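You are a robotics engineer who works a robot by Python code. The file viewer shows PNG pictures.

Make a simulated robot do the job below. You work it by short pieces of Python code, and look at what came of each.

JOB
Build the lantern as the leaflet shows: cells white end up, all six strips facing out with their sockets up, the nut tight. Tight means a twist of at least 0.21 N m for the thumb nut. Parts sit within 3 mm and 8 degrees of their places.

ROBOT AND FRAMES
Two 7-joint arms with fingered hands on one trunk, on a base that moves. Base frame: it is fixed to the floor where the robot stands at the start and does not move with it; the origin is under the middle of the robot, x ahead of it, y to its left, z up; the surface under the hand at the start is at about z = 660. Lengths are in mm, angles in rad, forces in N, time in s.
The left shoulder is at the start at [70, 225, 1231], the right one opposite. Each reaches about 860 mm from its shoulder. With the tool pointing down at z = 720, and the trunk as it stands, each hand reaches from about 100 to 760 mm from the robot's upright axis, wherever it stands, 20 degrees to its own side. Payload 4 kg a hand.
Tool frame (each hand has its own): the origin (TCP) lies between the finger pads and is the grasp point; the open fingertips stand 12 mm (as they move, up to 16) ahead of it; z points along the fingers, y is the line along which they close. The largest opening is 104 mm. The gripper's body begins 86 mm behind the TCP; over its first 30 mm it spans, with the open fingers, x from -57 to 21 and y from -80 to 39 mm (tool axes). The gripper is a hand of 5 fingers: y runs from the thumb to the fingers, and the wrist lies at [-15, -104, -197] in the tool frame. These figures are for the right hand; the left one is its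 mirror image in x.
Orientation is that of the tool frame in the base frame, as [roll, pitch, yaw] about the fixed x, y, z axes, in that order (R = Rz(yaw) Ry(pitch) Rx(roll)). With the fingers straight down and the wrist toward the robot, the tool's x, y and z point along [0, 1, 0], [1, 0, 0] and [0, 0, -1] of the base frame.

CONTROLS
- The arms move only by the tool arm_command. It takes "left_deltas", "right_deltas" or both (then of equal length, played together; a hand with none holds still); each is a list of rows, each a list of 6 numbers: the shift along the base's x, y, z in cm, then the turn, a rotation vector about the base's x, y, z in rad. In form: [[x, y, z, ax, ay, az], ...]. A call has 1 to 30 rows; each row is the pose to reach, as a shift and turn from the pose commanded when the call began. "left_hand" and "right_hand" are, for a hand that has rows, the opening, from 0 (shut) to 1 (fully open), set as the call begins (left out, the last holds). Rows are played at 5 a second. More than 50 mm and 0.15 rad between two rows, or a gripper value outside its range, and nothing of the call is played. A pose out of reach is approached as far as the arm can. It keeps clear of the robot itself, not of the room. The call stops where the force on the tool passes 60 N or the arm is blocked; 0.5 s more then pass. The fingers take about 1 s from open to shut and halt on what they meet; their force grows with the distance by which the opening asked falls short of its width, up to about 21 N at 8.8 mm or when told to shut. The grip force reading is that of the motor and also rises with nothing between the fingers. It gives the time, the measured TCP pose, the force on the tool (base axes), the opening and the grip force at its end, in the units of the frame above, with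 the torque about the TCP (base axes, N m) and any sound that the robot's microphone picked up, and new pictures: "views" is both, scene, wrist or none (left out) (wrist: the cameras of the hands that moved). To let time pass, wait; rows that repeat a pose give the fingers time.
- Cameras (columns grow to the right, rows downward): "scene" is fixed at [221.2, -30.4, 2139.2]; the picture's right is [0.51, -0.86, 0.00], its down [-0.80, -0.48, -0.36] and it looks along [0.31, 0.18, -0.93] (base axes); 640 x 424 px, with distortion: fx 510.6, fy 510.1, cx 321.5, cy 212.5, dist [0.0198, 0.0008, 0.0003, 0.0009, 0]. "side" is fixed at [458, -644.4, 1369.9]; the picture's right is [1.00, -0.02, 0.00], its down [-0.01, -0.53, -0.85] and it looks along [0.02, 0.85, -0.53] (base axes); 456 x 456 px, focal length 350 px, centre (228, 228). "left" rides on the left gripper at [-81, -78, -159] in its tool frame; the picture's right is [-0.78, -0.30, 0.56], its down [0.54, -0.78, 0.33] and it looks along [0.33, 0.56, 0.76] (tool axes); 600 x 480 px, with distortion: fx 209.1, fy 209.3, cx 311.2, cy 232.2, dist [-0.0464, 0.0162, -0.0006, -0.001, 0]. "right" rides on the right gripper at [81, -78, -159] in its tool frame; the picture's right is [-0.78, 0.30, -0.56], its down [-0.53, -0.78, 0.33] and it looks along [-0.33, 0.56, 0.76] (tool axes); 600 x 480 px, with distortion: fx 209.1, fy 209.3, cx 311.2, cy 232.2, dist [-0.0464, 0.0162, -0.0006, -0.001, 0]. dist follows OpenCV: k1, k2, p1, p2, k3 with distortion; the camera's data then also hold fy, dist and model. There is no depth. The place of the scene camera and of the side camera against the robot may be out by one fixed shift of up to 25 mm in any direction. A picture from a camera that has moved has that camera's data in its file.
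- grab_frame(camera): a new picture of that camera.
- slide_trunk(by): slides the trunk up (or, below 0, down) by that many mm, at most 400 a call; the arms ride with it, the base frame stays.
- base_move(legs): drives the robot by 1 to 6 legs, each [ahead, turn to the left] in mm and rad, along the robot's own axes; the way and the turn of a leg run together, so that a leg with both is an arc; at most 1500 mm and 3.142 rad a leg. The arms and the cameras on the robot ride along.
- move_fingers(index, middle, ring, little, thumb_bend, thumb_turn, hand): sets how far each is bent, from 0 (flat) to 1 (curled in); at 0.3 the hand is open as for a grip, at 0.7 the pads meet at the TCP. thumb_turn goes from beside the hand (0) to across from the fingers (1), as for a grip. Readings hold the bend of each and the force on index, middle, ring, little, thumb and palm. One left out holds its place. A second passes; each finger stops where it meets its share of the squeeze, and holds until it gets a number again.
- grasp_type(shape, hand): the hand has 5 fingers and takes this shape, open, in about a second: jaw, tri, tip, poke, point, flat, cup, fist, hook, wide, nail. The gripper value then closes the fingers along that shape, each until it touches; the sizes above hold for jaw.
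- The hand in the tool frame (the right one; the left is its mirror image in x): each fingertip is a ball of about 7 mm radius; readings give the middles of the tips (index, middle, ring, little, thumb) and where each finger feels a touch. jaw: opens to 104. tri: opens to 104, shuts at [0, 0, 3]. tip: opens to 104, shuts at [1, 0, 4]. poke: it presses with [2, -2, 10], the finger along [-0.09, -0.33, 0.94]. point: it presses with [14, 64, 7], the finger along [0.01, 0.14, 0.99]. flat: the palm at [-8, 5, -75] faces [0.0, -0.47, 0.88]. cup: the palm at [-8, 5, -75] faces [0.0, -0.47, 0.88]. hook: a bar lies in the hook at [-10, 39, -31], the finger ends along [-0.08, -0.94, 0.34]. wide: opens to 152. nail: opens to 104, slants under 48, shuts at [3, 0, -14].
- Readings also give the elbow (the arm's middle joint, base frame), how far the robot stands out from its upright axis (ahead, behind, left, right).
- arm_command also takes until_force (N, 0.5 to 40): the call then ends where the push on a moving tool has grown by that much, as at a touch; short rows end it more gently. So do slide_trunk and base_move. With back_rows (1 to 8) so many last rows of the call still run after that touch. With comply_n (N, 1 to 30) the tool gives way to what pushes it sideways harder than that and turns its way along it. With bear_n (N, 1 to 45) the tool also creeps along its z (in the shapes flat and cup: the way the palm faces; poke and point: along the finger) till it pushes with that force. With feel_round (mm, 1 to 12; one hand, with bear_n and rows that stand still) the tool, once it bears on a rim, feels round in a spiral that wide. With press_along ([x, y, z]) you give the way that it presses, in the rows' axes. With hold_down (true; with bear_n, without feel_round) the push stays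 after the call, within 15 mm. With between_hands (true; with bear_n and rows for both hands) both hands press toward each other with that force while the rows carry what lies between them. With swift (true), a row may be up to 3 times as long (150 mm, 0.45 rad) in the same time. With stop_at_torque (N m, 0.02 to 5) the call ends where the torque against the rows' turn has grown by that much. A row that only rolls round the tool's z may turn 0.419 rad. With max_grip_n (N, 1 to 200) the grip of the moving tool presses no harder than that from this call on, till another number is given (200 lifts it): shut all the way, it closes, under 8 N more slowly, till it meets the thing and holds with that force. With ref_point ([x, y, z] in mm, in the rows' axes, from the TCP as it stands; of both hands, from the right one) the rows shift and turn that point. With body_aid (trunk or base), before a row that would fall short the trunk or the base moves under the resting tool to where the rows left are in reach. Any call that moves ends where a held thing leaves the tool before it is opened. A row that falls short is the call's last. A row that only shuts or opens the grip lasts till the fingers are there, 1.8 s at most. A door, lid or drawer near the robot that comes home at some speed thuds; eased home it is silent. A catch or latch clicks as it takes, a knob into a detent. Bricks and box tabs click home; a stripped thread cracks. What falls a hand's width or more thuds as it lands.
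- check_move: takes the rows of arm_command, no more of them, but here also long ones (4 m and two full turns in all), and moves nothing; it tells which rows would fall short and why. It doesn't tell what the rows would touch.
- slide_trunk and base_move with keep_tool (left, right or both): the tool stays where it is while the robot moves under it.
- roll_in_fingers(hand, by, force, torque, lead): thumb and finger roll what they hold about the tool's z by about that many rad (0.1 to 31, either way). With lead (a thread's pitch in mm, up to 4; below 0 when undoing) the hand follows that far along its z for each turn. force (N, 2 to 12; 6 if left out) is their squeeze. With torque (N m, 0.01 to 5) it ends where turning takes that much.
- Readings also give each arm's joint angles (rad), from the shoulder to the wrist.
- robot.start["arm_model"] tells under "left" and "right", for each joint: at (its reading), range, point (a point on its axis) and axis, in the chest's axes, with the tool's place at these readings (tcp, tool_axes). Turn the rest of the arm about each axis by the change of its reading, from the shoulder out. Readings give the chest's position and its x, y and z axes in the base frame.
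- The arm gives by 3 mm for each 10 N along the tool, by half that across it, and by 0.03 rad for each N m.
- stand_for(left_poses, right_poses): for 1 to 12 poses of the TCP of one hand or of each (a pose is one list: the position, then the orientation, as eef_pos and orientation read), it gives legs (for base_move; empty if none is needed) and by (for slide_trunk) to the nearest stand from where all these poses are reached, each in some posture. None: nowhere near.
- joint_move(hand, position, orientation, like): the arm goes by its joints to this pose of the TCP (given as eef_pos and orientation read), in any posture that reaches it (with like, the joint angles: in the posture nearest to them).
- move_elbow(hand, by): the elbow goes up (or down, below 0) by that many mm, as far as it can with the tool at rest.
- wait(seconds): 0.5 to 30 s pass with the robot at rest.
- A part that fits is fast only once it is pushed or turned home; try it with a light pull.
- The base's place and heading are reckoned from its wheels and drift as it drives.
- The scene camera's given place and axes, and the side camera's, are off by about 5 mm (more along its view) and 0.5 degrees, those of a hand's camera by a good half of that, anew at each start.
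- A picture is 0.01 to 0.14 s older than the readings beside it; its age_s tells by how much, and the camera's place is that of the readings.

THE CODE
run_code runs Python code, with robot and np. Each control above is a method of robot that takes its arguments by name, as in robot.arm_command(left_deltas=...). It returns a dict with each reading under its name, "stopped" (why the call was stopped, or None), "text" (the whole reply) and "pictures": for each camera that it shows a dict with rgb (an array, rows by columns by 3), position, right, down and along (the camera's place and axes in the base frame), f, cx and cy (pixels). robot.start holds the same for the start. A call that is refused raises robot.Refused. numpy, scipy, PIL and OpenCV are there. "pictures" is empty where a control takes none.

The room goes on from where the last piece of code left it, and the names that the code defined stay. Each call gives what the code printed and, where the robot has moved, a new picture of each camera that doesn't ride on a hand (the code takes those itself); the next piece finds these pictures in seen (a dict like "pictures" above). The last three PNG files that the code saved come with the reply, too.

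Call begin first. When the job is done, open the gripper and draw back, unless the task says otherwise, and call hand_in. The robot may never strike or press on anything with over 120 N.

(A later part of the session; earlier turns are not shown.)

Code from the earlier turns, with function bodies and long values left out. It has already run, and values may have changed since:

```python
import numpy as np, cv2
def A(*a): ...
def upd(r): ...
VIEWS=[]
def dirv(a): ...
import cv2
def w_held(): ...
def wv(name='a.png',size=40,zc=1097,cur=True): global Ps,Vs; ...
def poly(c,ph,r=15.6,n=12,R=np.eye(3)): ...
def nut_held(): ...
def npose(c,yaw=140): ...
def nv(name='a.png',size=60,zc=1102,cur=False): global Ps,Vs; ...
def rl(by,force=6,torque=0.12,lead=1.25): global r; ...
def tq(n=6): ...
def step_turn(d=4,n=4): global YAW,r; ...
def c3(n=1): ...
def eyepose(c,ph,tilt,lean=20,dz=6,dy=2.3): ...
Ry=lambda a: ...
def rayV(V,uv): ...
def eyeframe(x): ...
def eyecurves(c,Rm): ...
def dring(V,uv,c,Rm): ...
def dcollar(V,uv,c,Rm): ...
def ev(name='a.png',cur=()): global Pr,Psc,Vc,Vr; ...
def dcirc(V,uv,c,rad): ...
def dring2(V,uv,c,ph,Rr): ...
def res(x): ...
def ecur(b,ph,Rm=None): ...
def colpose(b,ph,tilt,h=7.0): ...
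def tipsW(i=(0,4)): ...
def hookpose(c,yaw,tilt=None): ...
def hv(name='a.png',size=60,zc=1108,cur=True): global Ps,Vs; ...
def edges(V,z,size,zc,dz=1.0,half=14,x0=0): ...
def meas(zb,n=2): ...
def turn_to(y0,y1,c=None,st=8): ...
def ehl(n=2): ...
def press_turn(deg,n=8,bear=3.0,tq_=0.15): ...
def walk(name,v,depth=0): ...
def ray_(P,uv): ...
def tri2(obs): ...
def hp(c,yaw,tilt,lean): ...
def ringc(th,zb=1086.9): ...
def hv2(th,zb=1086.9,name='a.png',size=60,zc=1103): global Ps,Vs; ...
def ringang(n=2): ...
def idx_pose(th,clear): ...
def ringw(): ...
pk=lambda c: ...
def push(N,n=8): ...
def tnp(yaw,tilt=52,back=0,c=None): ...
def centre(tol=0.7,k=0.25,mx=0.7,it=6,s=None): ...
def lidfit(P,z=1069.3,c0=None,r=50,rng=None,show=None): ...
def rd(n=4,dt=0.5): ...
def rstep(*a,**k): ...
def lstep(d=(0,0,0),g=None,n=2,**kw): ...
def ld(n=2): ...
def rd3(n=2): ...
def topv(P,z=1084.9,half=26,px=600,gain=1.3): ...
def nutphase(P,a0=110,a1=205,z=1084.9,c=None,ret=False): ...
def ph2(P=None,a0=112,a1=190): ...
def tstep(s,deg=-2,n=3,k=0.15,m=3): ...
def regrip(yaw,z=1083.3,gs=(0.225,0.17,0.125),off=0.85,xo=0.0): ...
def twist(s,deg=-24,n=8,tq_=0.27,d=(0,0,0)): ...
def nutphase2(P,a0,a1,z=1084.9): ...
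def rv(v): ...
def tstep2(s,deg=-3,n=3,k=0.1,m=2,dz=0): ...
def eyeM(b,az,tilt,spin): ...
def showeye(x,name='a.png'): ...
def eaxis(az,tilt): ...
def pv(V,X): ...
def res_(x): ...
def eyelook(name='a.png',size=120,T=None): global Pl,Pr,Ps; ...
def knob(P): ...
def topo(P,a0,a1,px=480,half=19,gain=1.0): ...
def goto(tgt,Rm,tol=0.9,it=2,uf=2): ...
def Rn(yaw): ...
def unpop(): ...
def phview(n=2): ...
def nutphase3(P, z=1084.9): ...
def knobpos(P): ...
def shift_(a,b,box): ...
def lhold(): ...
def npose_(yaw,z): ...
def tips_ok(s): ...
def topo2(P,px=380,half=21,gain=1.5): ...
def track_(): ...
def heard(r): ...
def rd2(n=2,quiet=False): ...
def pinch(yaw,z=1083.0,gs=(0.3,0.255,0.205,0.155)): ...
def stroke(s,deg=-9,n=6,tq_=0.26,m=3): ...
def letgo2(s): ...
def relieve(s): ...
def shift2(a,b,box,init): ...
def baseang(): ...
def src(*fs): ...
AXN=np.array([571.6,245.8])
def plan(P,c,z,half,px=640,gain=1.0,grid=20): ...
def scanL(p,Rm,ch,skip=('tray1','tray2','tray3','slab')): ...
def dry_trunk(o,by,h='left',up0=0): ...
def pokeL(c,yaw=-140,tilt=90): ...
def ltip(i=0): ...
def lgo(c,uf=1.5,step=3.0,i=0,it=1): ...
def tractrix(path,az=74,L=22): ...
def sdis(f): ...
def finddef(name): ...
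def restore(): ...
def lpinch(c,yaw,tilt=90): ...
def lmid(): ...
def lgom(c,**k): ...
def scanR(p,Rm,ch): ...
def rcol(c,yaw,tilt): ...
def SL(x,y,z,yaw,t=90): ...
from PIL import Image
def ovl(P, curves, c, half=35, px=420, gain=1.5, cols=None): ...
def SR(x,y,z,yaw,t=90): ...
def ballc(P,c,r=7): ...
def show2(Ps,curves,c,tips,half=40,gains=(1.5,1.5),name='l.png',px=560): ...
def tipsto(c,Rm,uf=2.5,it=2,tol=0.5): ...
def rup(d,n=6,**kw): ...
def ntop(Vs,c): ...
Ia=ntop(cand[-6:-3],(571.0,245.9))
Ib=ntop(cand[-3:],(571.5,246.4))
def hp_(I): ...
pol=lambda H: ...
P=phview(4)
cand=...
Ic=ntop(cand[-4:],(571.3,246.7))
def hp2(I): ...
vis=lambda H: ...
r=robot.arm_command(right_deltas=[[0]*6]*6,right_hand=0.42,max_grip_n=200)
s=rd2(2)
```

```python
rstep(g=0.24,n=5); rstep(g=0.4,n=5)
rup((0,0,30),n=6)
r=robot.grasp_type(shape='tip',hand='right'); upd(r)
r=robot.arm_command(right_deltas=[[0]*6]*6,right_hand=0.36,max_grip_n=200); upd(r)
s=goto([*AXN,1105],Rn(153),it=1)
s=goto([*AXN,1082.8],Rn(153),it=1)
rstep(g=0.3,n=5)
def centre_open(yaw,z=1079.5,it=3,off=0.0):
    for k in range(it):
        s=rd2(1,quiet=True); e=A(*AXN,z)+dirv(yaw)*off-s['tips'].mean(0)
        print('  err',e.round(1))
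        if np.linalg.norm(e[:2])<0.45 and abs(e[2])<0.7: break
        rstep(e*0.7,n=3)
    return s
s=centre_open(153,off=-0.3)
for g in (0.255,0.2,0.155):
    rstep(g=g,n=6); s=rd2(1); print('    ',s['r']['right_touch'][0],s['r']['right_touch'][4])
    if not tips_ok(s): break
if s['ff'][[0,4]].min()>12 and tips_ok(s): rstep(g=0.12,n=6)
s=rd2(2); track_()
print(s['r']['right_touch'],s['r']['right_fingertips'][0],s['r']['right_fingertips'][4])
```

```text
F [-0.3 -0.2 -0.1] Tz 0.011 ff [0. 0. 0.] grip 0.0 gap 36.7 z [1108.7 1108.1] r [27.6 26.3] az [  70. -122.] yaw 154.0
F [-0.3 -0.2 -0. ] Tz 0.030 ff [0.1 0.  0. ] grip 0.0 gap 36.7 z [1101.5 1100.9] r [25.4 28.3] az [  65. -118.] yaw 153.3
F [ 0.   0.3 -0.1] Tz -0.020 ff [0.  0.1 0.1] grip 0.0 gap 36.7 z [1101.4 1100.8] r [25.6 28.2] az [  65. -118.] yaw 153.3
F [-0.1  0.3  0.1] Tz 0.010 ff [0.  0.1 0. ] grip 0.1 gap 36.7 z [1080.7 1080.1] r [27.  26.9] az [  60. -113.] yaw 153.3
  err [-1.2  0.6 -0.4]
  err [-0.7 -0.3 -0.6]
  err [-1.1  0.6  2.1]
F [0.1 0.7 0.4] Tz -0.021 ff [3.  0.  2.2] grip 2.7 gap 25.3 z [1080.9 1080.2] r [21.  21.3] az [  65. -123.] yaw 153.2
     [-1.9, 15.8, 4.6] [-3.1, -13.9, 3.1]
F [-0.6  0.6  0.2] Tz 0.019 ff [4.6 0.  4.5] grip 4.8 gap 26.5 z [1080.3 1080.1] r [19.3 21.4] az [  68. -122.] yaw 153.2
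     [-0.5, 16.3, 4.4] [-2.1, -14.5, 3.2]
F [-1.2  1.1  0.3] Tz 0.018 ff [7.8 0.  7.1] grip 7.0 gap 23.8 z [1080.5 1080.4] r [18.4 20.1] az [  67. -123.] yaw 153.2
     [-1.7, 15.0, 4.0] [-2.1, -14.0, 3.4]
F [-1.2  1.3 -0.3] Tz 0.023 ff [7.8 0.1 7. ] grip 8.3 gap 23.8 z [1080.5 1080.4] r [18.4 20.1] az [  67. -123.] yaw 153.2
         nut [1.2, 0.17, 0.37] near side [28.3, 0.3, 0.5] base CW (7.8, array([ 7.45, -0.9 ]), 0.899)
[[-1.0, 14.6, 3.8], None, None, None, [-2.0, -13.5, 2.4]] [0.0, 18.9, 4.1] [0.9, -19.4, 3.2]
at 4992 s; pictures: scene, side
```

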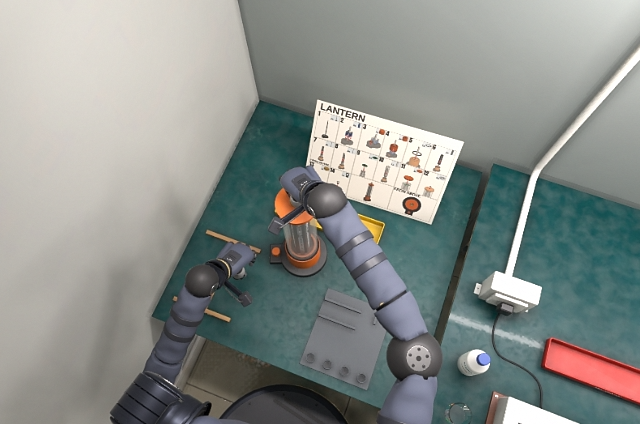

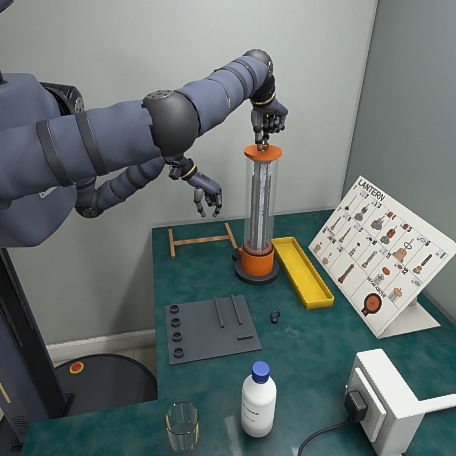

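```python
rstep(g=0.24,n=5); rstep(g=0.36,n=5)
s=rd2(1)
# one move: shift and turn
tgt=A(*AXN,1079.4)-dirv(157)*1.0
e=tgt-s['tips'].mean(0); rstep(e,yaw=157.5-np.degrees(np.arctan2(s['R'][1,0],s['R'][0,0])),n=4); s=rd2(1)
print((s['tips'].mean(0)-A(*AXN,1079.4))@s['R'])
for g in (0.3,0.255,0.2,0.155):
    rstep(g=g,n=6); s=rd2(1); print('    ',s['r']['right_touch'][0],s['r']['right_touch'][4])
    if not tips_ok(s): break
if s['ff'][[0,4]].min()>12 and tips_ok(s): rstep(g=0.12,n=6)
s=rd2(2); track_()
print(s['r']['right_touch'],s['r']['right_fingertips'][0],s['r']['right_fingertips'][4])
```

```text
F [-0.1 -0.6  0. ] Tz -0.019 ff [0.1 0.  0. ] grip 0.0 gap 40.2 z [1080.6 1081.2] r [25.2 27.8] az [  64. -118.] yaw 153.2
F [ 0.1  0.  -0. ] Tz -0.010 ff [0.  0.  0.1] grip 0.1 gap 40.2 z [1078.1 1078.9] r [27.8 25.3] az [  64. -111.] yaw 157.2
[-1.085  1.228  0.936]
STOP stopped in row 6 (right hand): the held thing left the tool; the commanded pose is now the measured one
F [ 0.1 -0.4  0.3] Tz -0.001 ff [0.  0.  0.2] grip 0.1 gap 33.2 z [1078.9 1078.5] r [24.8 22. ] az [  68. -112.] yaw 157.2
Traceback (most recent call last):
  File "code812", line 8, in <module>
    rstep(g=g,n=6); s=rd2(1); print('    ',s['r']['right_touch'][0],s['r']['right_touch'][4])
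                                           ~~~~~~^^^^^^^^^^^^^^^
KeyError: 'right_touch'
at 5000 s; pictures: scene, side
```

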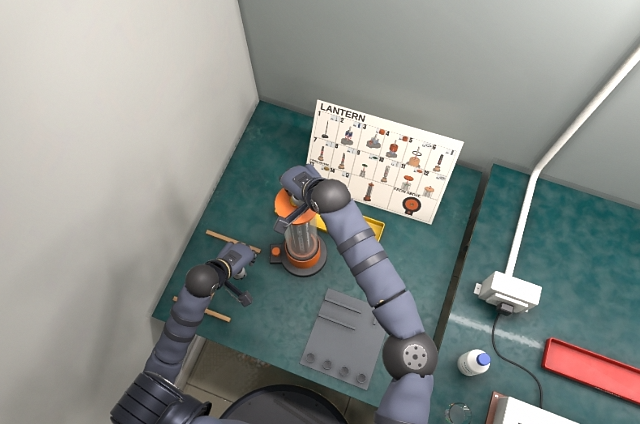

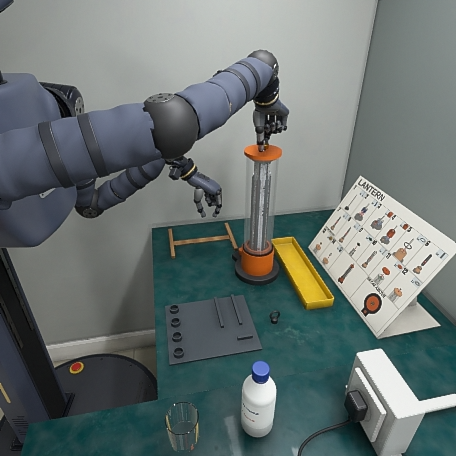

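```python
def tch(s):
    t=s['r'].get('right_touch'); return (t[0],t[4]) if t else None
for g in (0.255,0.2,0.155):
    rstep(g=g,n=6); s=rd2(1); print('    ',tch(s))
    if not tips_ok(s): break
if s['ff'][[0,4]].min()>12 and tips_ok(s): rstep(g=0.12,n=6)
s=rd2(2); track_()
print(tch(s),s['r']['right_fingertips'][0],s['r']['right_fingertips'][4])
```

```text
F [-0.4 -1.1  0.2] Tz 0.009 ff [5.2 0.1 6.4] grip 5.7 gap 28.3 z [1079.8 1078.8] r [20.4 19.1] az [  68. -110.] yaw 157.2
     ([-0.2, 14.1, 2.6], [2.2, -14.6, 2.9])
F [ 0.1 -0.7  0.4] Tz 0.069 ff [ 9.6  0.  10.4] grip 11.0 gap 25.4 z [1078.5 1079. ] r [20.  18.7] az [  69. -111.] yaw 157.2
     ([0.0, 14.2, 3.5], [1.3, -14.6, 3.4])
F [ 2.8 -2.7  0.8] Tz -0.027 ff [18.5  0.  20.6] grip 20.6 gap 25.2 z [1077.8 1078.3] r [18.2 18. ] az [  77. -110.] yaw 157.0
     ([5.3, 14.2, 4.2], [3.3, -14.8, 4.0])
F [ 3.  -2.7  0.7] Tz 0.104 ff [18.7  0.  20.7] grip 20.9 gap 24.7 z [1077.9 1077.3] r [18.9 17.9] az [  75. -115.] yaw 157.3
         nut [3.3, 0.28, 0.29] near side [29.4, 0.27, 0.16] base CW (7.8, array([ 7.26, -0.92]), 0.897)
([3.6, 14.2, 4.5], [4.7, -15.1, 3.2]) [5.2, 18.0, 4.0] [3.4, -18.6, 3.8]
at 5009 s; pictures: scene, side
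```

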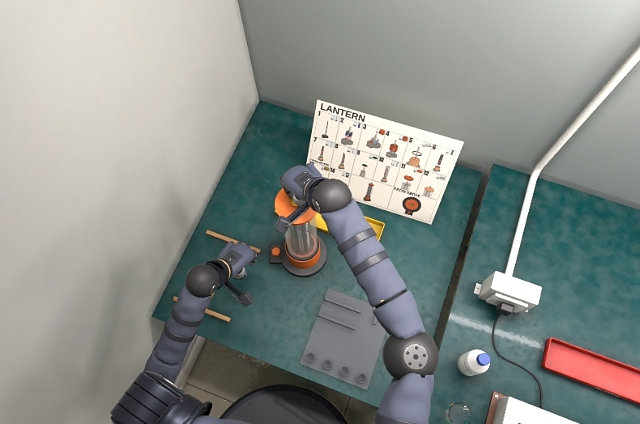

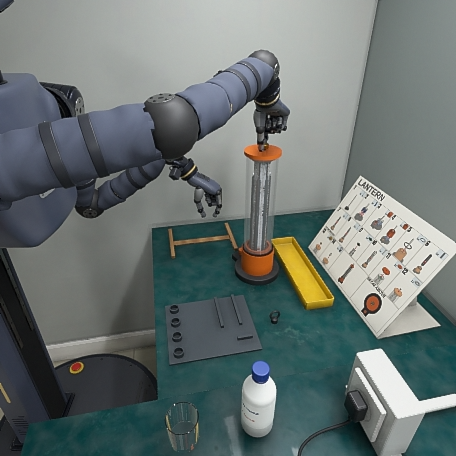

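```python
for i in range(6):
    f=s['F'][:2]
    if np.linalg.norm(f)<1.2: break
    d=f/np.linalg.norm(f)*min(1.0,0.3*np.linalg.norm(f)); rstep((d[0],d[1],0.15),n=3); s=rd2(1)
    print('    ',tch(s),s['r']['right_fingertips'][0],s['r']['right_fingertips'][4])
track_()
```

```text
F [ 3.9 -1.7  0.9] Tz 0.217 ff [22.5  0.  22.7] grip 21.1 gap 24.0 z [1078.3 1078.3] r [18.5 18.4] az [  70. -119.] yaw 157.3
     ([2.8, 13.8, 3.9], [4.9, -15.3, 3.5]) [3.4, 17.7, 3.6] [4.5, -19.1, 2.8]
F [-2.9 -0.8 -0.1] Tz 0.160 ff [17.5  0.  19.7] grip 20.7 gap 23.0 z [1081.  1079.6] r [19.9 17.7] az [  64. -120.] yaw 157.7
     ([-0.2, 13.9, 2.4], [5.0, -14.8, 2.2]) [0.9, 18.3, 2.2] [4.5, -19.1, 2.8]
F [-1.7  0.  -0.6] Tz 0.081 ff [19.3  0.  19.8] grip 21.4 gap 23.0 z [1079.8 1081.2] r [19.  18.2] az [  67. -119.] yaw 157.3
     ([0.5, 14.6, 2.8], [4.7, -14.0, 3.0]) [1.2, 17.8, 4.1] [3.4, -19.3, 1.9]
F [-2.8  0.2  0.5] Tz 0.072 ff [19.2  0.1 19.7] grip 21.2 gap 23.0 z [1079.8 1081.2] r [18.9 18.3] az [  67. -120.] yaw 157.3
     ([-0.1, 14.4, 2.8], [2.6, -14.1, 3.1]) [1.2, 17.8, 4.1] [3.4, -19.3, 1.9]
F [-0.9  1.2 -0.4] Tz -0.048 ff [8.9 0.1 8.2] grip 9.9 gap 23.9 z [1079.8 1079.6] r [19.7 18.1] az [  66. -113.] yaw 157.2
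     ([-0.5, 13.6, 3.9], [2.4, -13.2, 2.6]) [0.4, 18.6, 3.9] [1.0, -19.2, 3.2]
F [-1.2  0.1  0.1] Tz -0.049 ff [8.  0.1 8.5] grip 9.2 gap 24.5 z [1079.7 1079.6] r [19.8 18. ] az [  64. -115.] yaw 157.2
     ([-0.3, 14.2, 2.7], [2.2, -14.2, 2.6]) [-0.3, 18.3, 4.0] [1.3, -19.4, 3.2]
         nut [23.6, 0.04, 0.25] near side [20.5, 0.11, 0.15] base CW (7.9, array([ 7.16, -0.94]), 0.901)
at 5018 s; pictures: scene, side
```

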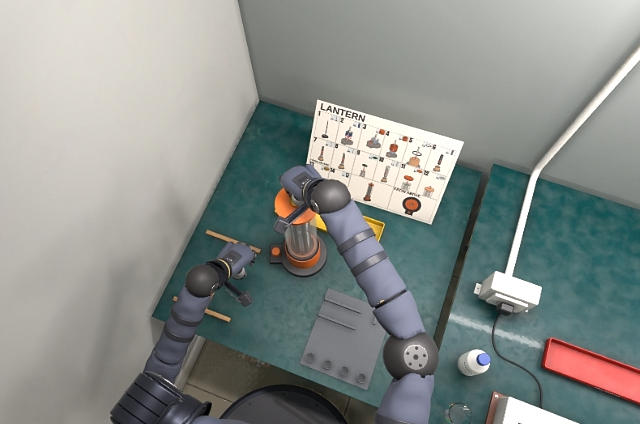

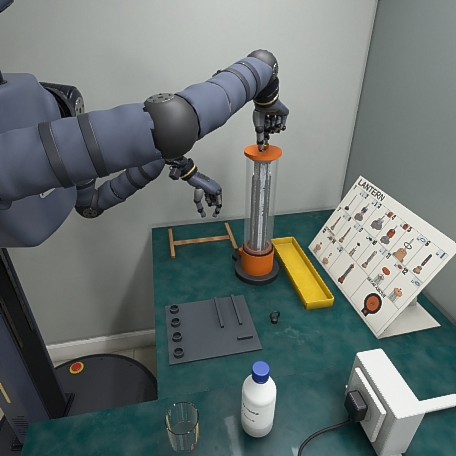

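```python
rstep(g=0.24,n=5); rstep(g=0.42,n=5)
rup((0,0,30),n=6)
P=phview(4); print(baseang())
print(lidfit(P,c0=AXN,rng=0.3))
```

```text
R t=5024 p [570.1, 248.8, 1124.5] F [-0.1, 0.2, 0.8] T [0.01, 0.01, -0.02] gap 43.8 grip 0.1 ff [0.0, 0.0, 0.0, 0.0, 0.0, 0.1]  
phase [[np.float64(570.6), np.float64(247.4), np.float64(23.0), np.float64(0.16), np.float64(0.1)], [np.float64(570.6), np.float64(247.4), np.float64(22.6), np.float64(0.15), np.float64(0.11)], [np.float64(570.6), np.float64(247.4), np.float64(22.3), np.float64(0.15), np.float64(0.11)], [np.float64(570.6), np.float64(247.4), np.float64(22.6), np.float64(0.15), np.float64(0.11)]]
(7.8, array([ 7.02, -1.23]), 0.895)
(array([570.621, 247.192]), 34, np.float64(0.3635123581992131))
at 5024 s; pictures: scene, side
```

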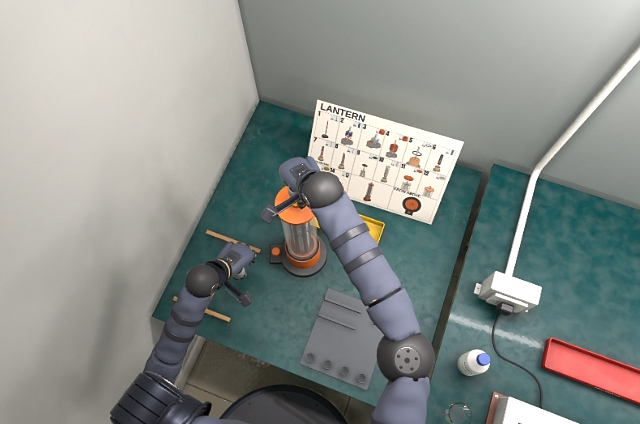

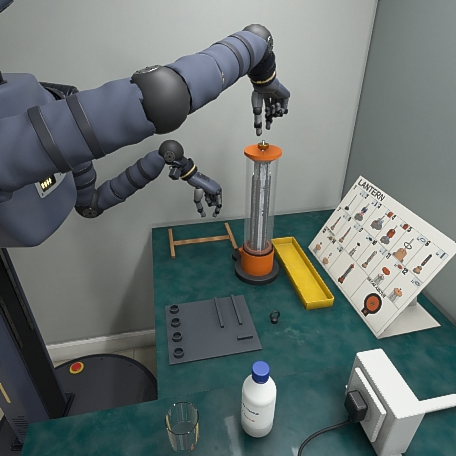

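```python
AXN[:]=[571.0,246.9]
r=robot.grasp_type(shape='tip',hand='right'); upd(r)
r=robot.arm_command(right_deltas=[[0]*6]*6,right_hand=0.42,max_grip_n=200); upd(r)
s=goto([*AXN,1105],Rn(143.5),it=1)
s=goto([*AXN,1082.5],Rn(143.5))
print(((s['tips'].mean(0)-A(*AXN,1079.4))@s['R']).round(1))
for g in (0.3,0.255,0.2):
    rstep(g=g,n=6); s=rd2(1); print('    ',tch(s))
    if not tips_ok(s): break
s=rd2(2); print('    ',tch(s),s['r']['right_fingertips'][0],s['r']['right_fingertips'][4]); track_()
```

```text
F [ 0.3 -0.   0. ] Tz 0.010 ff [0.1 0.  0. ] grip 0.0 gap 43.3 z [1120.6 1122. ] r [30.8 28.9] az [  63. -123.] yaw 149.9
F [-0.1 -0.3 -0.1] Tz 0.030 ff [0. 0. 0.] grip 0.1 gap 43.3 z [1102.1 1101.9] r [28.1 31.6] az [  52. -125.] yaw 143.5
F [-0.1  0.3 -0.1] Tz 0.030 ff [0.1 0.  0.1] grip 0.1 gap 43.3 z [1102.1 1101.9] r [28.1 31.6] az [  52. -125.] yaw 143.5
F [-0.2 -0.   0.1] Tz -0.010 ff [0.  0.  0.1] grip 0.1 gap 43.3 z [1080.8 1080.6] r [29.  30.8] az [  52. -125.] yaw 143.5
F [-0.  -0.2 -0.1] Tz 0.010 ff [0. 0. 0.] grip 0.1 gap 43.3 z [1077.3 1077.5] r [32.2 27.6] az [  56. -128.] yaw 143.5
[1.1 2.2 2.1]
F [-0.   0.  -0.3] Tz 0.020 ff [0.  0.1 0.1] grip 0.1 gap 29.9 z [1076.8 1076.7] r [25.2 22.1] az [  53. -129.] yaw 143.5
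     None
F [-0.9 -0.  -0.4] Tz 0.022 ff [4.1 0.1 4.7] grip 3.8 gap 25.6 z [1077.2 1077.6] r [21.1 18.8] az [  57. -130.] yaw 143.5
     ([-0.7, 13.4, 3.4], [-0.9, -16.6, 3.2])
F [-0.6  0.6  1.2] Tz 0.022 ff [3.2 0.  3.4] grip 3.4 gap 23.5 z [1077.  1078.4] r [21.3 19.6] az [  56. -132.] yaw 143.5
     ([-1.8, 13.7, 3.3], [-0.7, -16.2, 2.5])
F [-1.3  0.3  0.9] Tz 0.023 ff [3.2 0.  3.3] grip 2.6 gap 23.5 z [1077.  1078.4] r [21.3 19.6] az [  56. -132.] yaw 143.6
     ([-1.9, 14.9, 4.4], [-1.1, -15.9, 2.5]) [-0.2, 18.9, 4.2] [0.7, -21.9, 2.0]
         nut [24.9, 0.2, 0.19] near side [24.2, 0.21, 0.22] base CW (7.8, array([ 7.09, -1.09]), 0.897)
at 5041 s; pictures: scene, side
```

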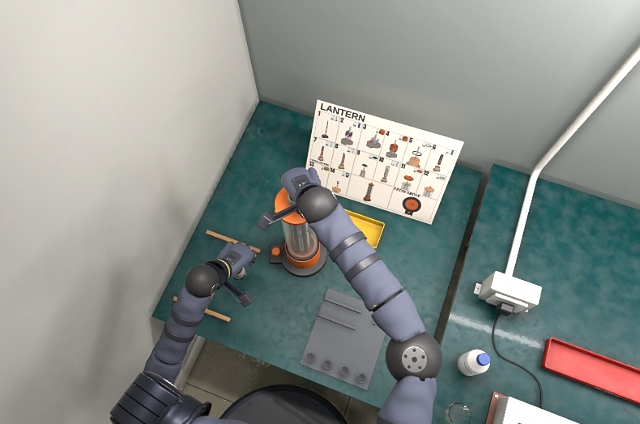

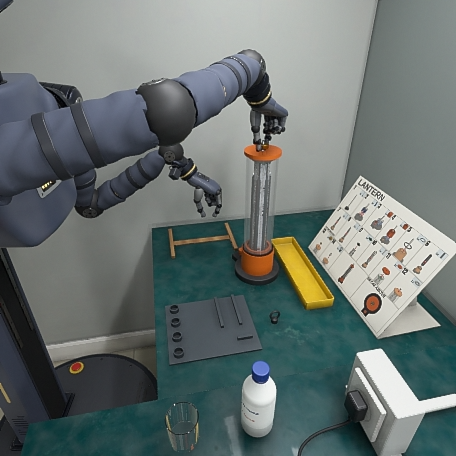

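```python
def aim(yaw,z=1079.6,tries=10,off=0.0):
    for k in range(tries):
        s=rd2(1,quiet=True)
        # use the tool pose plus the nominal tip middle (less noisy than the tips' readings)
        mid=s['p']+s['R']@A(0.1,-0.3,3.4)
        e=(A(*AXN,z)+dirv(yaw)*off-mid); et=e@s['R']; dy=yaw-np.degrees(np.arctan2(s['R'][1,0],s['R'][0,0]))
        print('  err',et.round(1),'dyaw %.1f'%dy)
        if abs(et[0])<0.45 and abs(et[1])<0.9 and abs(et[2])<0.7 and abs(dy)<0.7: break
        rstep(e*0.55,yaw=dy if abs(dy)>0.4 else 0,n=3)
    return s
rstep(g=0.26,n=5); rstep(g=0.4,n=5)
s=aim(143.7)
for g in (0.3,0.255,0.2):
    rstep(g=g,n=6); s=rd2(1); print('    ',tch(s))
    if not tips_ok(s): break
s=rd2(2); print('    ',tch(s),s['r']['right_fingertips'][0],s['r']['right_fingertips'][4]); track_()
```

```text
err [ 0.3 -1.  -1.7] dyaw 0.2
  err [-1.2 -0.1  0.4] dyaw 0.2
  err [-0.2 -0.2 -1.1] dyaw 0.2
  err [-0.3 -0.1 -1.1] dyaw 0.2
  err [-0.3 -2.  -0.2] dyaw 0.2
  err [ 0.6  0.2 -0.6] dyaw 0.2
  err [-0.1  0.2 -0. ] dyaw 0.2
STOP stopped in row 6 (right hand): the held thing left the tool; the commanded pose is now the measured one
F [-0.  -0.1  0.2] Tz 0.020 ff [0.1 0.  0. ] grip 0.1 gap 31.2 z [1079.8 1080.7] r [22.4 22.5] az [  54. -125.] yaw 143.5
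     None
F [-0.4  1.2 -0.3] Tz 0.020 ff [2.7 0.  1.6] grip 4.9 gap 29.8 z [1079.8 1081.5] r [20.9 20.5] az [  56. -129.] yaw 143.4
     ([-0.5, 15.1, 3.2], [-0.7, -14.1, 3.1])
F [-0.6  2.1  0.5] Tz -0.021 ff [5.1 0.  3.9] grip 5.7 gap 26.1 z [1080.2 1081.3] r [20.4 20. ] az [  61. -130.] yaw 143.5
     ([-1.4, 14.3, 3.7], [-1.7, -14.6, 2.8])
F [-0.6  2.  -0.1] Tz 0.049 ff [7.2 0.  5.9] grip 8.7 gap 26.7 z [1079.5 1080.7] r [20.8 20.4] az [  60. -132.] yaw 143.6
     ([-1.0, 15.2, 3.9], [-1.2, -15.1, 2.0]) [0.7, 20.3, 4.5] [0.6, -20.6, 2.5]
         nut [22.7, 0.15, 0.22] near side [25.0, 0.21, 0.14] base CW (7.8, array([ 7.37, -0.93]), 0.898)
at 5061 s; pictures: scene, side
```

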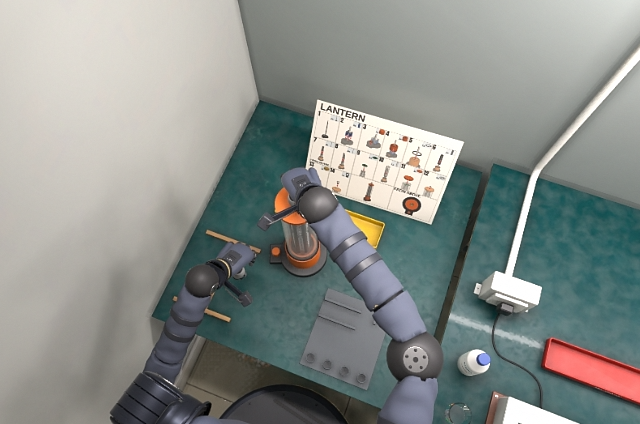

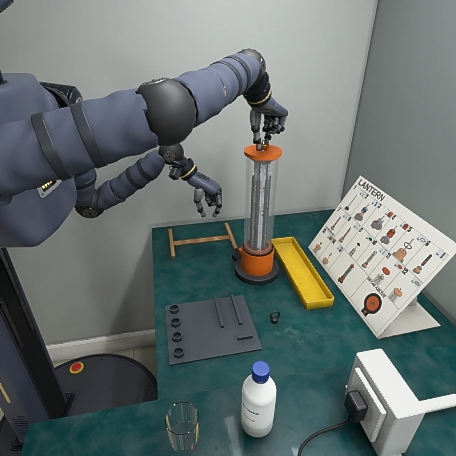

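```python
def test_pinch(dx,dz=0):
    rstep(g=0.36,n=5)
    rstep(dirv(143.6)*dx+A(0,0,dz),n=3)
    rstep(g=0.255,n=6); rstep(g=0.2,n=6)
    out=[robot.wait(seconds=0.5) for _ in range(5)]; upd(out[-1])
    T_=np.array([[o['right_touch'][0],o['right_touch'][4]] for o in out if o.get('right_touch') and o['right_touch'][0] and o['right_touch'][4]]).mean(0)
    s=rd2(1); print('   touch',T_.round(1).tolist(),'tips',s['r']['right_fingertips'][0],s['r']['right_fingertips'][4])
    return s,T_
dx=-0.9
for k in range(4):
    s,T_=test_pinch(dx,-0.4 if s['tips'][:,2].mean()>1080 else 0)
    if s['ff'][[0,4]].min()>8: break
    dx=-0.5 if T_[:,0].mean()<0.3 else 0.5
```

```text
F [1.1 0.8 0.6] Tz 0.001 ff [4.5 0.1 2.8] grip 5.8 gap 26.6 z [1080.3 1080.9] r [21.1 19.9] az [  50. -122.] yaw 143.5
   touch [[-0.1, 15.5, 4.0], [1.1, -14.8, 3.0]] tips [0.0, 19.9, 3.8] [-0.4, -21.0, 2.4]
F [0.1 0.  0. ] Tz 0.010 ff [5.8 0.  5.8] grip 5.7 gap 26.7 z [1078.5 1078. ] r [21.3 19.3] az [  47. -121.] yaw 143.6
   touch [[0.1, 15.2, 3.9], [0.9, -15.5, 3.2]] tips [-0.8, 20.3, 3.8] [-0.2, -20.1, 3.5]
F [-2.1  1.6  0.4] Tz -0.010 ff [11.1  0.  10.2] grip 10.3 gap 25.3 z [1078.3 1079.1] r [19.2 20.3] az [  56. -129.] yaw 143.6
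   touch [[-1.1, 14.8, 4.0], [-0.9, -15.1, 2.9]] tips [0.1, 19.1, 4.4] [0.1, -20.3, 2.8]
at 5089 s; pictures: scene, side
```

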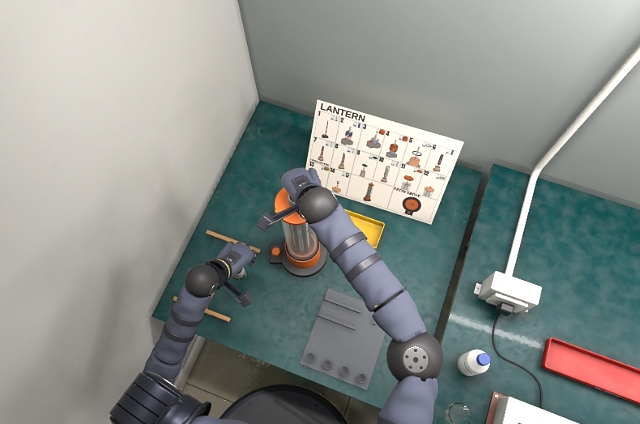

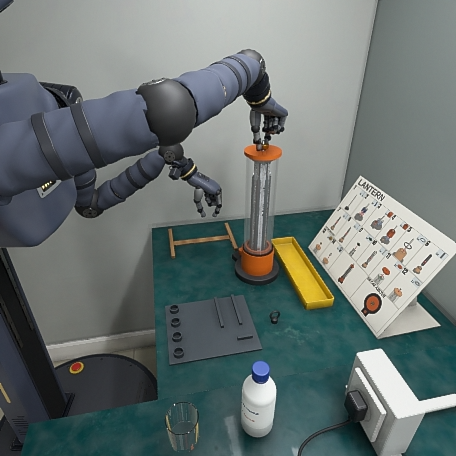

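```python
def ease(s,lim=1.3,n=4):
    for i in range(n):
        f=s['F'][:2]
        if np.linalg.norm(f)<lim: break
        d=f/np.linalg.norm(f)*min(0.8,0.2*np.linalg.norm(f)); rstep((d[0],d[1],0),n=3); s=rd2(1)
    return s
def st(s): print('    ',tch(s),s['r']['right_fingertips'][0],s['r']['right_fingertips'][4])
s=rd2(2); s=ease(s); st(s)
rstep(g=0.155,n=6); s=rd2(1); st(s); s=ease(s)
if s['ff'][[0,4]].min()>12 and s['ff'][[0,4]].min()<17 and tips_ok(s): rstep(g=0.12,n=6); s=rd2(1); s=ease(s)
s=rd2(2); st(s); track_()
```

```text
F [-2.2  2.3  0.1] Tz -0.004 ff [11.2  0.  10.6] grip 11.6 gap 25.9 z [1079.3 1080.7] r [19.5 19.2] az [  54. -125.] yaw 143.6
F [-2.2  1.5 -0.1] Tz 0.041 ff [11.1  0.  10.4] grip 12.7 gap 26.0 z [1079.2 1080.7] r [19.5 19.4] az [  54. -126.] yaw 143.6
F [-1.7  1.9  0. ] Tz 0.011 ff [11.1  0.1 10.5] grip 11.8 gap 26.0 z [1079.2 1080.7] r [19.5 19.4] az [  54. -126.] yaw 143.6
F [-1.1  0.6  0.7] Tz 0.001 ff [6.5 0.  8. ] grip 9.7 gap 25.8 z [1079.5 1080.7] r [19.5 20. ] az [  58. -124.] yaw 143.5
     ([-1.4, 14.9, 3.8], [-2.2, -14.7, 3.7]) [1.2, 18.9, 4.2] [-1.0, -20.5, 2.4]
F [-1.4 -0.1 -0. ] Tz -0.037 ff [7.2 0.  8.2] grip 8.9 gap 25.7 z [1079.7 1079.8] r [20.4 19.9] az [  61. -129.] yaw 143.6
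     ([-0.6, 14.0, 4.4], [-1.9, -14.9, 3.4]) [0.6, 19.6, 3.3] [-1.0, -20.5, 2.4]
F [-1.5  0.2  0.3] Tz -0.028 ff [7.4 0.1 8.2] grip 10.0 gap 25.4 z [1079.8 1079.8] r [20.4 19.9] az [  61. -132.] yaw 143.6
F [-0.9 -0.5  1.6] Tz -0.028 ff [7.5 0.1 7.9] grip 9.4 gap 25.4 z [1079.4 1079.4] r [20.4 19.9] az [  61. -132.] yaw 143.6
F [-0.1 -0.2  1.1] Tz -0.004 ff [9.  0.  8.9] grip 9.3 gap 25.4 z [1079.1 1078.8] r [19.9 19.7] az [  59. -134.] yaw 143.6
     ([-0.9, 14.7, 4.0], [-1.9, -15.1, 3.5]) [-0.5, 19.3, 3.7] [0.2, -20.0, 3.2]
         nut [25.1, 0.06, 0.19] near side [23.3, 0.18, 0.16] base CW (7.7, array([ 7.49, -0.87]), 0.9)
at 5099 s; pictures: scene, side
```

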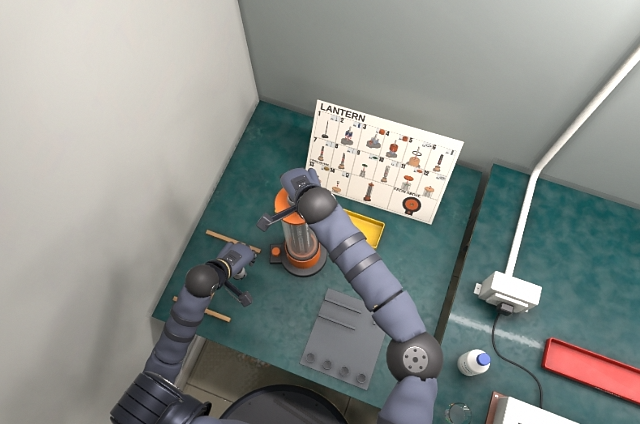

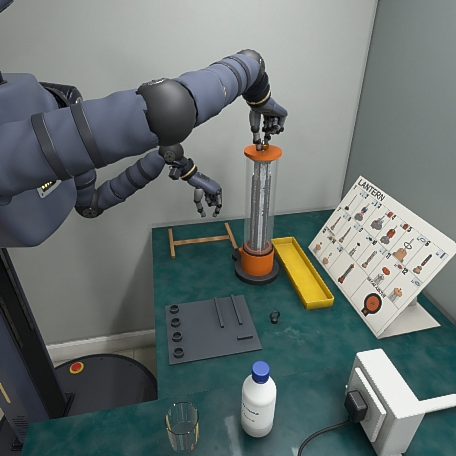

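```python
rstep(g=0.26,n=4); rstep(g=0.36,n=4); rstep(yaw=1.8,n=3)
dx=-1.9
for k in range(6):
    s,T_=test_pinch(dx)
    ft=s['r']['right_fingertips']; ni=T_[0,0]-ft[0][0]; nt=T_[1,0]-ft[4][0]; fx=s['F']@s['R'][:,0]
    print('   ni %.1f nt %.1f fx %.1f'%(ni,nt,fx))
    if s['ff'][[0,4]].min()>8 and abs(fx)<1.2: break
    dx=-0.5 if (T_[:,0].mean()<0 or fx>1.2) else 0.5
```

```text
F [-2.2  2.2 -0.2] Tz -0.004 ff [10.7  0.  10.3] grip 12.9 gap 25.7 z [1078.1 1078.9] r [17.6 20.8] az [  63. -134.] yaw 145.4
   touch [[-0.8, 15.1, 4.1], [-0.8, -14.3, 3.1]] tips [0.8, 18.5, 3.8] [1.6, -19.5, 2.3]
   ni -1.6 nt -2.4 fx 3.1
F [-1.7  2.2  0.1] Tz 0.012 ff [11.3  0.1 10.1] grip 10.8 gap 25.3 z [1078.3 1079. ] r [20.5 18.7] az [  58. -129.] yaw 145.5
   touch [[-1.2, 15.3, 3.9], [0.0, -15.1, 3.3]] tips [-0.3, 19.4, 4.1] [0.3, -19.7, 2.6]
   ni -0.9 nt -0.3 fx 2.7
F [-0.8  1.5 -0.1] Tz 0.051 ff [8.6 0.  7.7] grip 7.9 gap 24.4 z [1078.2 1078.7] r [18.7 20.3] az [  52. -121.] yaw 145.4
   touch [[-1.0, 14.7, 3.9], [0.6, -15.2, 2.7]] tips [-0.2, 18.7, 4.0] [-0.2, -20.2, 2.7]
   ni -0.8 nt 0.8 fx 1.5
F [1.1 0.7 0.4] Tz 0.032 ff [5.2 0.  4.2] grip 4.7 gap 25.3 z [1078.6 1079.3] r [20.2 20.8] az [  50. -119.] yaw 145.3
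   touch [[0.2, 14.9, 3.8], [1.1, -14.9, 2.9]] tips [-0.3, 19.7, 4.2] [-0.7, -21.0, 2.8]
   ni 0.5 nt 1.8 fx -0.5
F [-0.9  1.6  0.5] Tz 0.030 ff [9.3 0.  8.4] grip 10.0 gap 25.2 z [1077.7 1078.1] r [19.9 20.3] az [  58. -129.] yaw 145.5
   touch [[-1.0, 14.8, 4.1], [-0.1, -14.6, 3.0]] tips [0.6, 19.8, 4.2] [1.4, -20.3, 3.0]
   ni -1.6 nt -1.5 fx 1.7
F [0.6 0.9 0.7] Tz 0.002 ff [5.8 0.  4.7] grip 4.5 gap 24.9 z [1077.5 1077.2] r [20.  20.9] az [  51. -119.] yaw 145.4
   touch [[0.2, 14.6, 3.7], [1.3, -14.7, 2.9]] tips [0.2, 20.4, 4.2] [-0.3, -20.3, 3.7]
   ni 0.0 nt 1.6 fx 0.0
at 5159 s; pictures: scene, side
```

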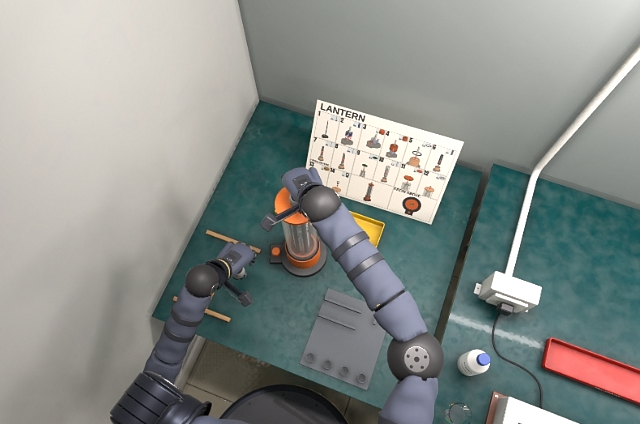

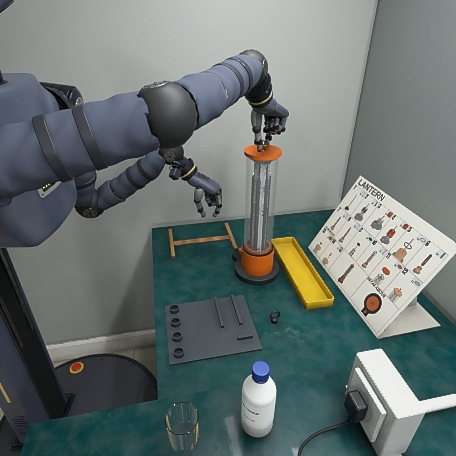

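```python
def good(s,fmin):
    ft=s['r']['right_fingertips']
    return s['ff'][[0,4]].min()>fmin and np.linalg.norm(s['F'][:2])<3.0 and max(abs(ft[0][0]),abs(ft[4][0]))<2.6
def sink_pinch(yaw,off=0.0):
    rstep(g=0.26,n=4); rstep(g=0.36,n=4)
    s=rd2(1,quiet=True); mid=s['p']+s['R']@A(0.1,-0.3,3.4)
    rstep(A(*AXN,1081.2)+dirv(yaw)*off-mid,yaw=yaw-np.degrees(np.arctan2(s['R'][1,0],s['R'][0,0])),n=3)
    rstep(g=0.255,n=6); s=rd2(1); st(s)
    for g,fm in ((0.2,7.5),(0.16,12),(0.125,17)):
        rstep((0,0,-0.6),g=g,n=5); s=rd2(1); st(s)
        if not good(s,fm): return s,False
        if s['ff'][[0,4]].min()>18: break
    return s,True
for k in range(4):
    s,ok=sink_pinch(144.3,off=-0.3)
    print('try',k,ok)
    if ok: break
if not ok: rstep(g=0.26,n=4); rstep(g=0.36,n=4)
else: s=rd2(2); st(s); track_()
```

```text
F [-0.9 -0.6 -0. ] Tz 0.010 ff [1.2 0.1 2.6] grip 5.1 gap 29.1 z [1082.7 1083.5] r [21.1 21.8] az [  53. -126.] yaw 144.5
     ([-0.4, 14.2, 2.7], [-0.2, -14.8, 3.2]) [0.2, 20.4, 4.1] [0.8, -22.5, 2.5]
F [-1.4 -0.   0.1] Tz -0.009 ff [4.4 0.1 5.1] grip 8.0 gap 27.8 z [1083.3 1083.1] r [19.9 19.8] az [  55. -125.] yaw 144.4
     ([-1.6, 15.2, 2.6], [-0.4, -14.7, 2.6]) [0.0, 19.1, 3.1] [-0.2, -20.6, 2.6]
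try 0 False
F [-0.7 -1.   0.8] Tz -0.000 ff [1.6 0.1 2.6] grip 3.1 gap 27.6 z [1079.9 1079.5] r [21.  19.7] az [  57. -125.] yaw 144.6
     ([-0.9, 15.0, 4.2], [0.2, -15.1, 2.5]) [1.2, 19.9, 4.0] [0.0, -20.8, 3.6]
F [-0.9  0.4  0.4] Tz -0.009 ff [6.1 0.  6.2] grip 7.5 gap 26.9 z [1080.1 1079.6] r [20.7 19.1] az [  50. -124.] yaw 144.5
     ([-1.2, 14.7, 4.1], [-0.6, -15.7, 2.7]) [-1.0, 20.0, 3.7] [-0.1, -19.8, 3.6]
try 1 False
F [ 0.4 -0.2 -0.4] Tz -0.010 ff [3.3 0.1 3.5] grip 3.5 gap 27.8 z [1082.1 1082.8] r [19.3 19.9] az [  47. -120.] yaw 144.0
     ([1.0, 15.6, 3.8], [1.1, -14.9, 3.0]) [-0.2, 19.5, 3.8] [-0.1, -19.4, 2.5]
F [ 0.2 -0.6  0.1] Tz -0.001 ff [4.7 0.1 4.8] grip 7.0 gap 28.1 z [1081.9 1083.8] r [19.4 20.7] az [  47. -119.] yaw 144.0
     ([0.2, 15.4, 2.4], [2.0, -14.7, 3.0]) [-0.2, 19.5, 3.8] [-0.3, -20.3, 1.3]
try 2 False
F [-1.1 -0.3  0.2] Tz -0.010 ff [2.7 0.  3.1] grip 2.2 gap 26.4 z [1079.3 1079.4] r [19.7 20.9] az [  56. -126.] yaw 144.5
     ([-1.9, 14.1, 4.2], [-1.7, -16.6, 3.1]) [0.3, 19.8, 4.2] [0.2, -20.8, 3.3]
F [-1.   0.6  0.2] Tz -0.000 ff [5.4 0.  5.7] grip 6.2 gap 26.4 z [1079.9 1079.6] r [18.6 20. ] az [  55. -130.] yaw 144.5
     ([-0.7, 14.9, 2.6], [-1.4, -14.8, 2.7]) [-0.2, 18.6, 3.3] [1.0, -19.9, 2.9]
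try 3 False
at 5196 s; pictures: scene, side
```

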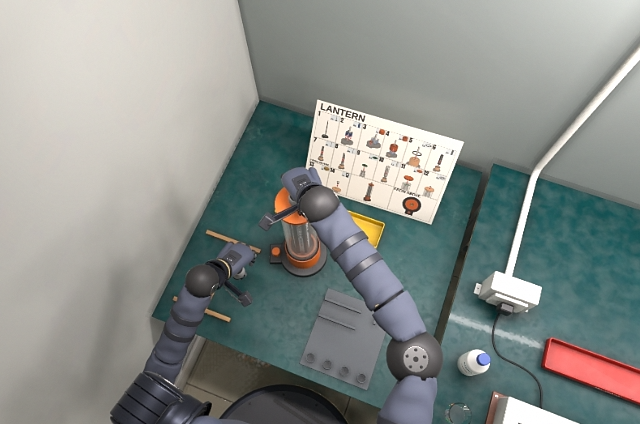

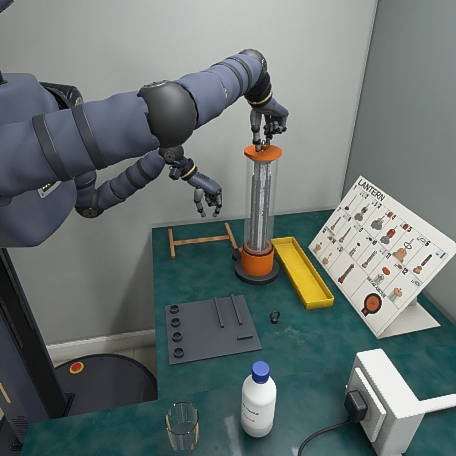

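```python
def try_pinch(yaw,off=0.0,z=1078.9):
    rstep(g=0.26,n=3); rstep(g=0.36,n=4)
    s=rd2(1,quiet=True); mid=s['p']+s['R']@A(0.1,-0.3,3.4)
    rstep((A(*AXN,z)+dirv(yaw)*off-mid)*0.7,yaw=yaw-np.degrees(np.arctan2(s['R'][1,0],s['R'][0,0])),n=3)
    rstep(g=0.255,n=6)
    for g,fm in ((0.2,8),(0.16,12),(0.125,17)):
        rstep(g=g,n=5); s=rd2(1); st(s)
        if not good(s,fm): return s,False
        if s['ff'][[0,4]].min()>18: break
    return s,True
for k in range(8):
    s,ok=try_pinch(144.3,off=0.0)
    print('try',k,ok)
    if ok: break
if not ok: rstep(g=0.26,n=4); rstep(g=0.36,n=4)
else: s=rd2(2); st(s); track_()
```

```text
F [-1.8  1.4  0.1] Tz 0.051 ff [5.8 0.  5.5] grip 7.9 gap 26.7 z [1078.4 1078.9] r [19.5 20.7] az [  52. -124.] yaw 144.1
     ([-1.7, 15.7, 3.1], [-1.5, -15.1, 3.0]) [-0.4, 19.1, 4.3] [-0.2, -21.0, 3.2]
try 0 False
F [-1.4  2.   0. ] Tz 0.031 ff [9.5 0.  8. ] grip 9.6 gap 24.9 z [1078.  1078.6] r [19.  19.2] az [  61. -132.] yaw 144.6
     ([-0.9, 14.0, 3.7], [-1.6, -15.6, 3.6]) [-0.1, 17.7, 4.1] [-0.2, -20.2, 2.8]
try 1 False
F [-1.1  2.2  0. ] Tz 0.023 ff [8.  0.1 7.1] grip 11.9 gap 26.0 z [1079.  1080.4] r [16.7 21.4] az [  66. -131.] yaw 144.2
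     ([-1.7, 14.7, 4.2], [-1.4, -13.6, 1.6]) [1.2, 18.3, 4.1] [-0.3, -19.3, 2.0]
try 2 False
F [-0.   0.9  1.1] Tz -0.010 ff [5.6 0.1 4.7] grip 4.3 gap 24.9 z [1079.4 1079.8] r [19.7 21. ] az [  53. -127.] yaw 144.1
     ([-1.1, 15.5, 4.1], [-0.8, -14.9, 3.1]) [-0.2, 19.7, 4.3] [0.4, -21.0, 3.2]
try 3 False
F [0.4 1.4 1.2] Tz 0.031 ff [5.9 0.  4.7] grip 5.9 gap 25.5 z [1078.9 1079.3] r [21.2 19.7] az [  53. -123.] yaw 144.6
     ([-2.1, 14.5, 3.7], [-0.5, -15.1, 3.1]) [0.0, 19.6, 3.7] [-0.3, -21.3, 2.6]
try 4 False
F [-1.1  2.2  0.2] Tz -0.003 ff [10.4  0.   9. ] grip 11.0 gap 25.3 z [1078.2 1078.8] r [18.2 19.7] az [  58. -129.] yaw 144.6
     ([-0.5, 15.6, 3.9], [-0.9, -14.2, 3.5]) [0.7, 19.2, 4.2] [0.9, -18.6, 2.9]
F [-2.4  2.4 -0.2] Tz 0.029 ff [14.6  0.  12.9] grip 14.3 gap 22.8 z [1078.3 1079. ] r [19.7 18.9] az [  61. -134.] yaw 144.6
     ([-1.5, 14.9, 3.1], [-0.4, -13.8, 2.9]) [0.5, 19.4, 3.8] [0.9, -18.8, 2.5]
try 5 False
F [-2.6  0.5 -0.1] Tz -0.022 ff [ 9.9  0.  10.4] grip 11.3 gap 25.8 z [1078.3 1079.1] r [18.2 19.6] az [  54. -130.] yaw 144.2
     ([-0.6, 15.5, 2.8], [-1.3, -12.7, 2.8]) [-0.9, 19.4, 4.2] [0.6, -18.3, 2.8]
F [-2.8  0.9 -0.4] Tz -0.002 ff [14.7  0.  15.1] grip 17.0 gap 23.7 z [1078.1 1078.7] r [18.2 20.1] az [  61. -132.] yaw 144.0
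     ([-1.8, 15.2, 4.7], [-1.2, -13.9, 3.4]) [1.0, 19.1, 4.5] [0.8, -18.9, 3.3]
F [-3.8  1.3 -0.4] Tz -0.010 ff [18.1  0.  18.7] grip 20.9 gap 23.0 z [1079.4 1079. ] r [17.  19.7] az [  63. -134.] yaw 144.1
     ([-1.1, 15.2, 3.2], [-0.8, -12.8, 2.7]) [0.7, 17.4, 3.5] [0.8, -18.9, 3.3]
try 6 False
F [-1.4 -0.2  0. ] Tz 0.000 ff [5.8 0.1 6.2] grip 6.7 gap 26.1 z [1078.4 1079.5] r [19.5 20. ] az [  59. -130.] yaw 144.5
     ([-1.7, 15.3, 3.9], [-1.0, -15.3, 3.3]) [1.2, 19.1, 4.0] [1.4, -20.2, 2.3]
try 7 False
at 5269 s; pictures: scene, side
```

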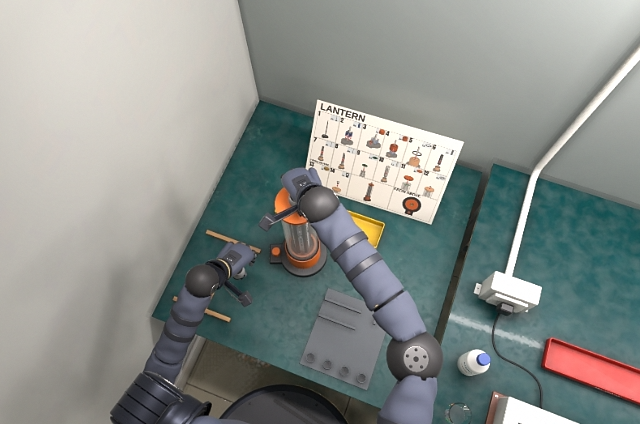

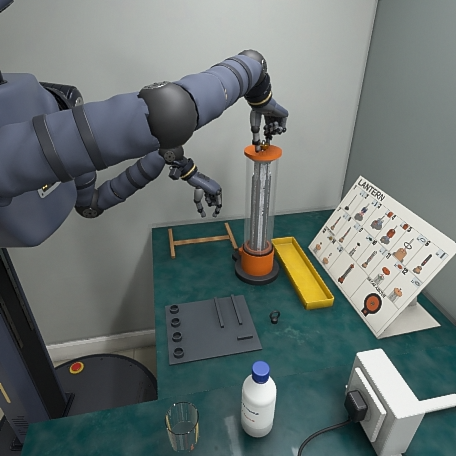

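```python
for k in range(8):
    s,ok=try_pinch(144.6,off=-1.1,z=1078.7)
    print('try',k,ok)
    if ok: break
if not ok: rstep(g=0.26,n=4); rstep(g=0.36,n=4)
else: s=rd2(2); st(s); track_()
```

```text
F [0.8 1.3 0. ] Tz 0.029 ff [6.2 0.  5.1] grip 6.1 gap 25.9 z [1078.5 1079.3] r [19.1 20.4] az [  57. -129.] yaw 144.6
     ([-1.2, 15.0, 3.3], [-0.2, -13.7, 2.5]) [0.4, 19.8, 4.5] [0.9, -19.6, 3.1]
try 0 False
F [ 0.8 -0.6  0.1] Tz 0.020 ff [5.7 0.1 5.5] grip 5.8 gap 26.2 z [1078.2 1078.9] r [19.8 20.9] az [  51. -123.] yaw 144.6
     ([0.3, 15.1, 4.2], [2.8, -15.6, 3.6]) [0.1, 20.1, 4.3] [0.5, -20.5, 2.8]
try 1 False
F [ 0.9 -0.6 -0. ] Tz 0.040 ff [ 9.4  0.1 10.2] grip 13.2 gap 25.8 z [1077.6 1078.1] r [18.8 19.4] az [  52. -121.] yaw 144.6
     ([1.4, 15.2, 4.7], [1.7, -14.8, 3.2]) [0.6, 18.7, 4.3] [0.1, -19.4, 3.2]
F [ 1.7 -2.5  0.2] Tz 0.047 ff [13.6  0.  15.5] grip 16.9 gap 24.1 z [1078.4 1079.2] r [18.9 18.7] az [  46. -119.] yaw 144.6
     ([2.3, 15.1, 3.4], [2.4, -15.3, 2.7]) [0.6, 18.7, 4.3] [1.4, -18.5, 2.9]
try 2 False
F [ 0.7 -1.   1. ] Tz 0.029 ff [3.8 0.1 4. ] grip 3.8 gap 23.7 z [1078.8 1078.3] r [20.2 20.4] az [  50. -122.] yaw 144.6
     ([0.9, 15.6, 3.5], [1.8, -14.5, 3.2]) [0.1, 19.7, 3.8] [0.3, -20.8, 3.7]
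try 3 False
F [ 0.9 -1.  -0.1] Tz 0.029 ff [5.5 0.1 6.2] grip 7.1 gap 27.0 z [1078.1 1077.3] r [19.5 21.1] az [  51. -121.] yaw 144.6
     ([0.7, 14.4, 3.1], [2.9, -16.2, 2.3]) [0.2, 19.1, 3.1] [-0.4, -21.4, 3.3]
try 4 False
F [0.2 0.6 0. ] Tz -0.008 ff [5.2 0.1 4.9] grip 5.4 gap 25.4 z [1078.3 1079.2] r [21.5 18.9] az [  46. -115.] yaw 144.6
     ([1.1, 14.0, 3.9], [2.1, -15.8, 3.3]) [-0.2, 19.3, 4.2] [-0.4, -20.6, 2.7]
try 5 False
F [1.4 0.6 0.9] Tz -0.017 ff [4.6 0.  3.6] grip 4.3 gap 25.2 z [1078.7 1079.3] r [19.3 20.7] az [  50. -121.] yaw 144.5
     ([0.8, 15.0, 4.2], [0.2, -14.0, 2.8]) [0.6, 20.2, 4.0] [0.3, -19.7, 2.8]
try 6 False
F [-1.  -0.4  0.5] Tz 0.019 ff [4.6 0.  6. ] grip 4.9 gap 24.9 z [1079.1 1079. ] r [19.8 21.1] az [  55. -122.] yaw 144.5
     ([-1.3, 16.2, 3.5], [-0.3, -15.7, 3.3]) [1.5, 19.2, 4.0] [0.1, -21.6, 3.3]
try 7 False
at 5334 s; pictures: scene, side
```

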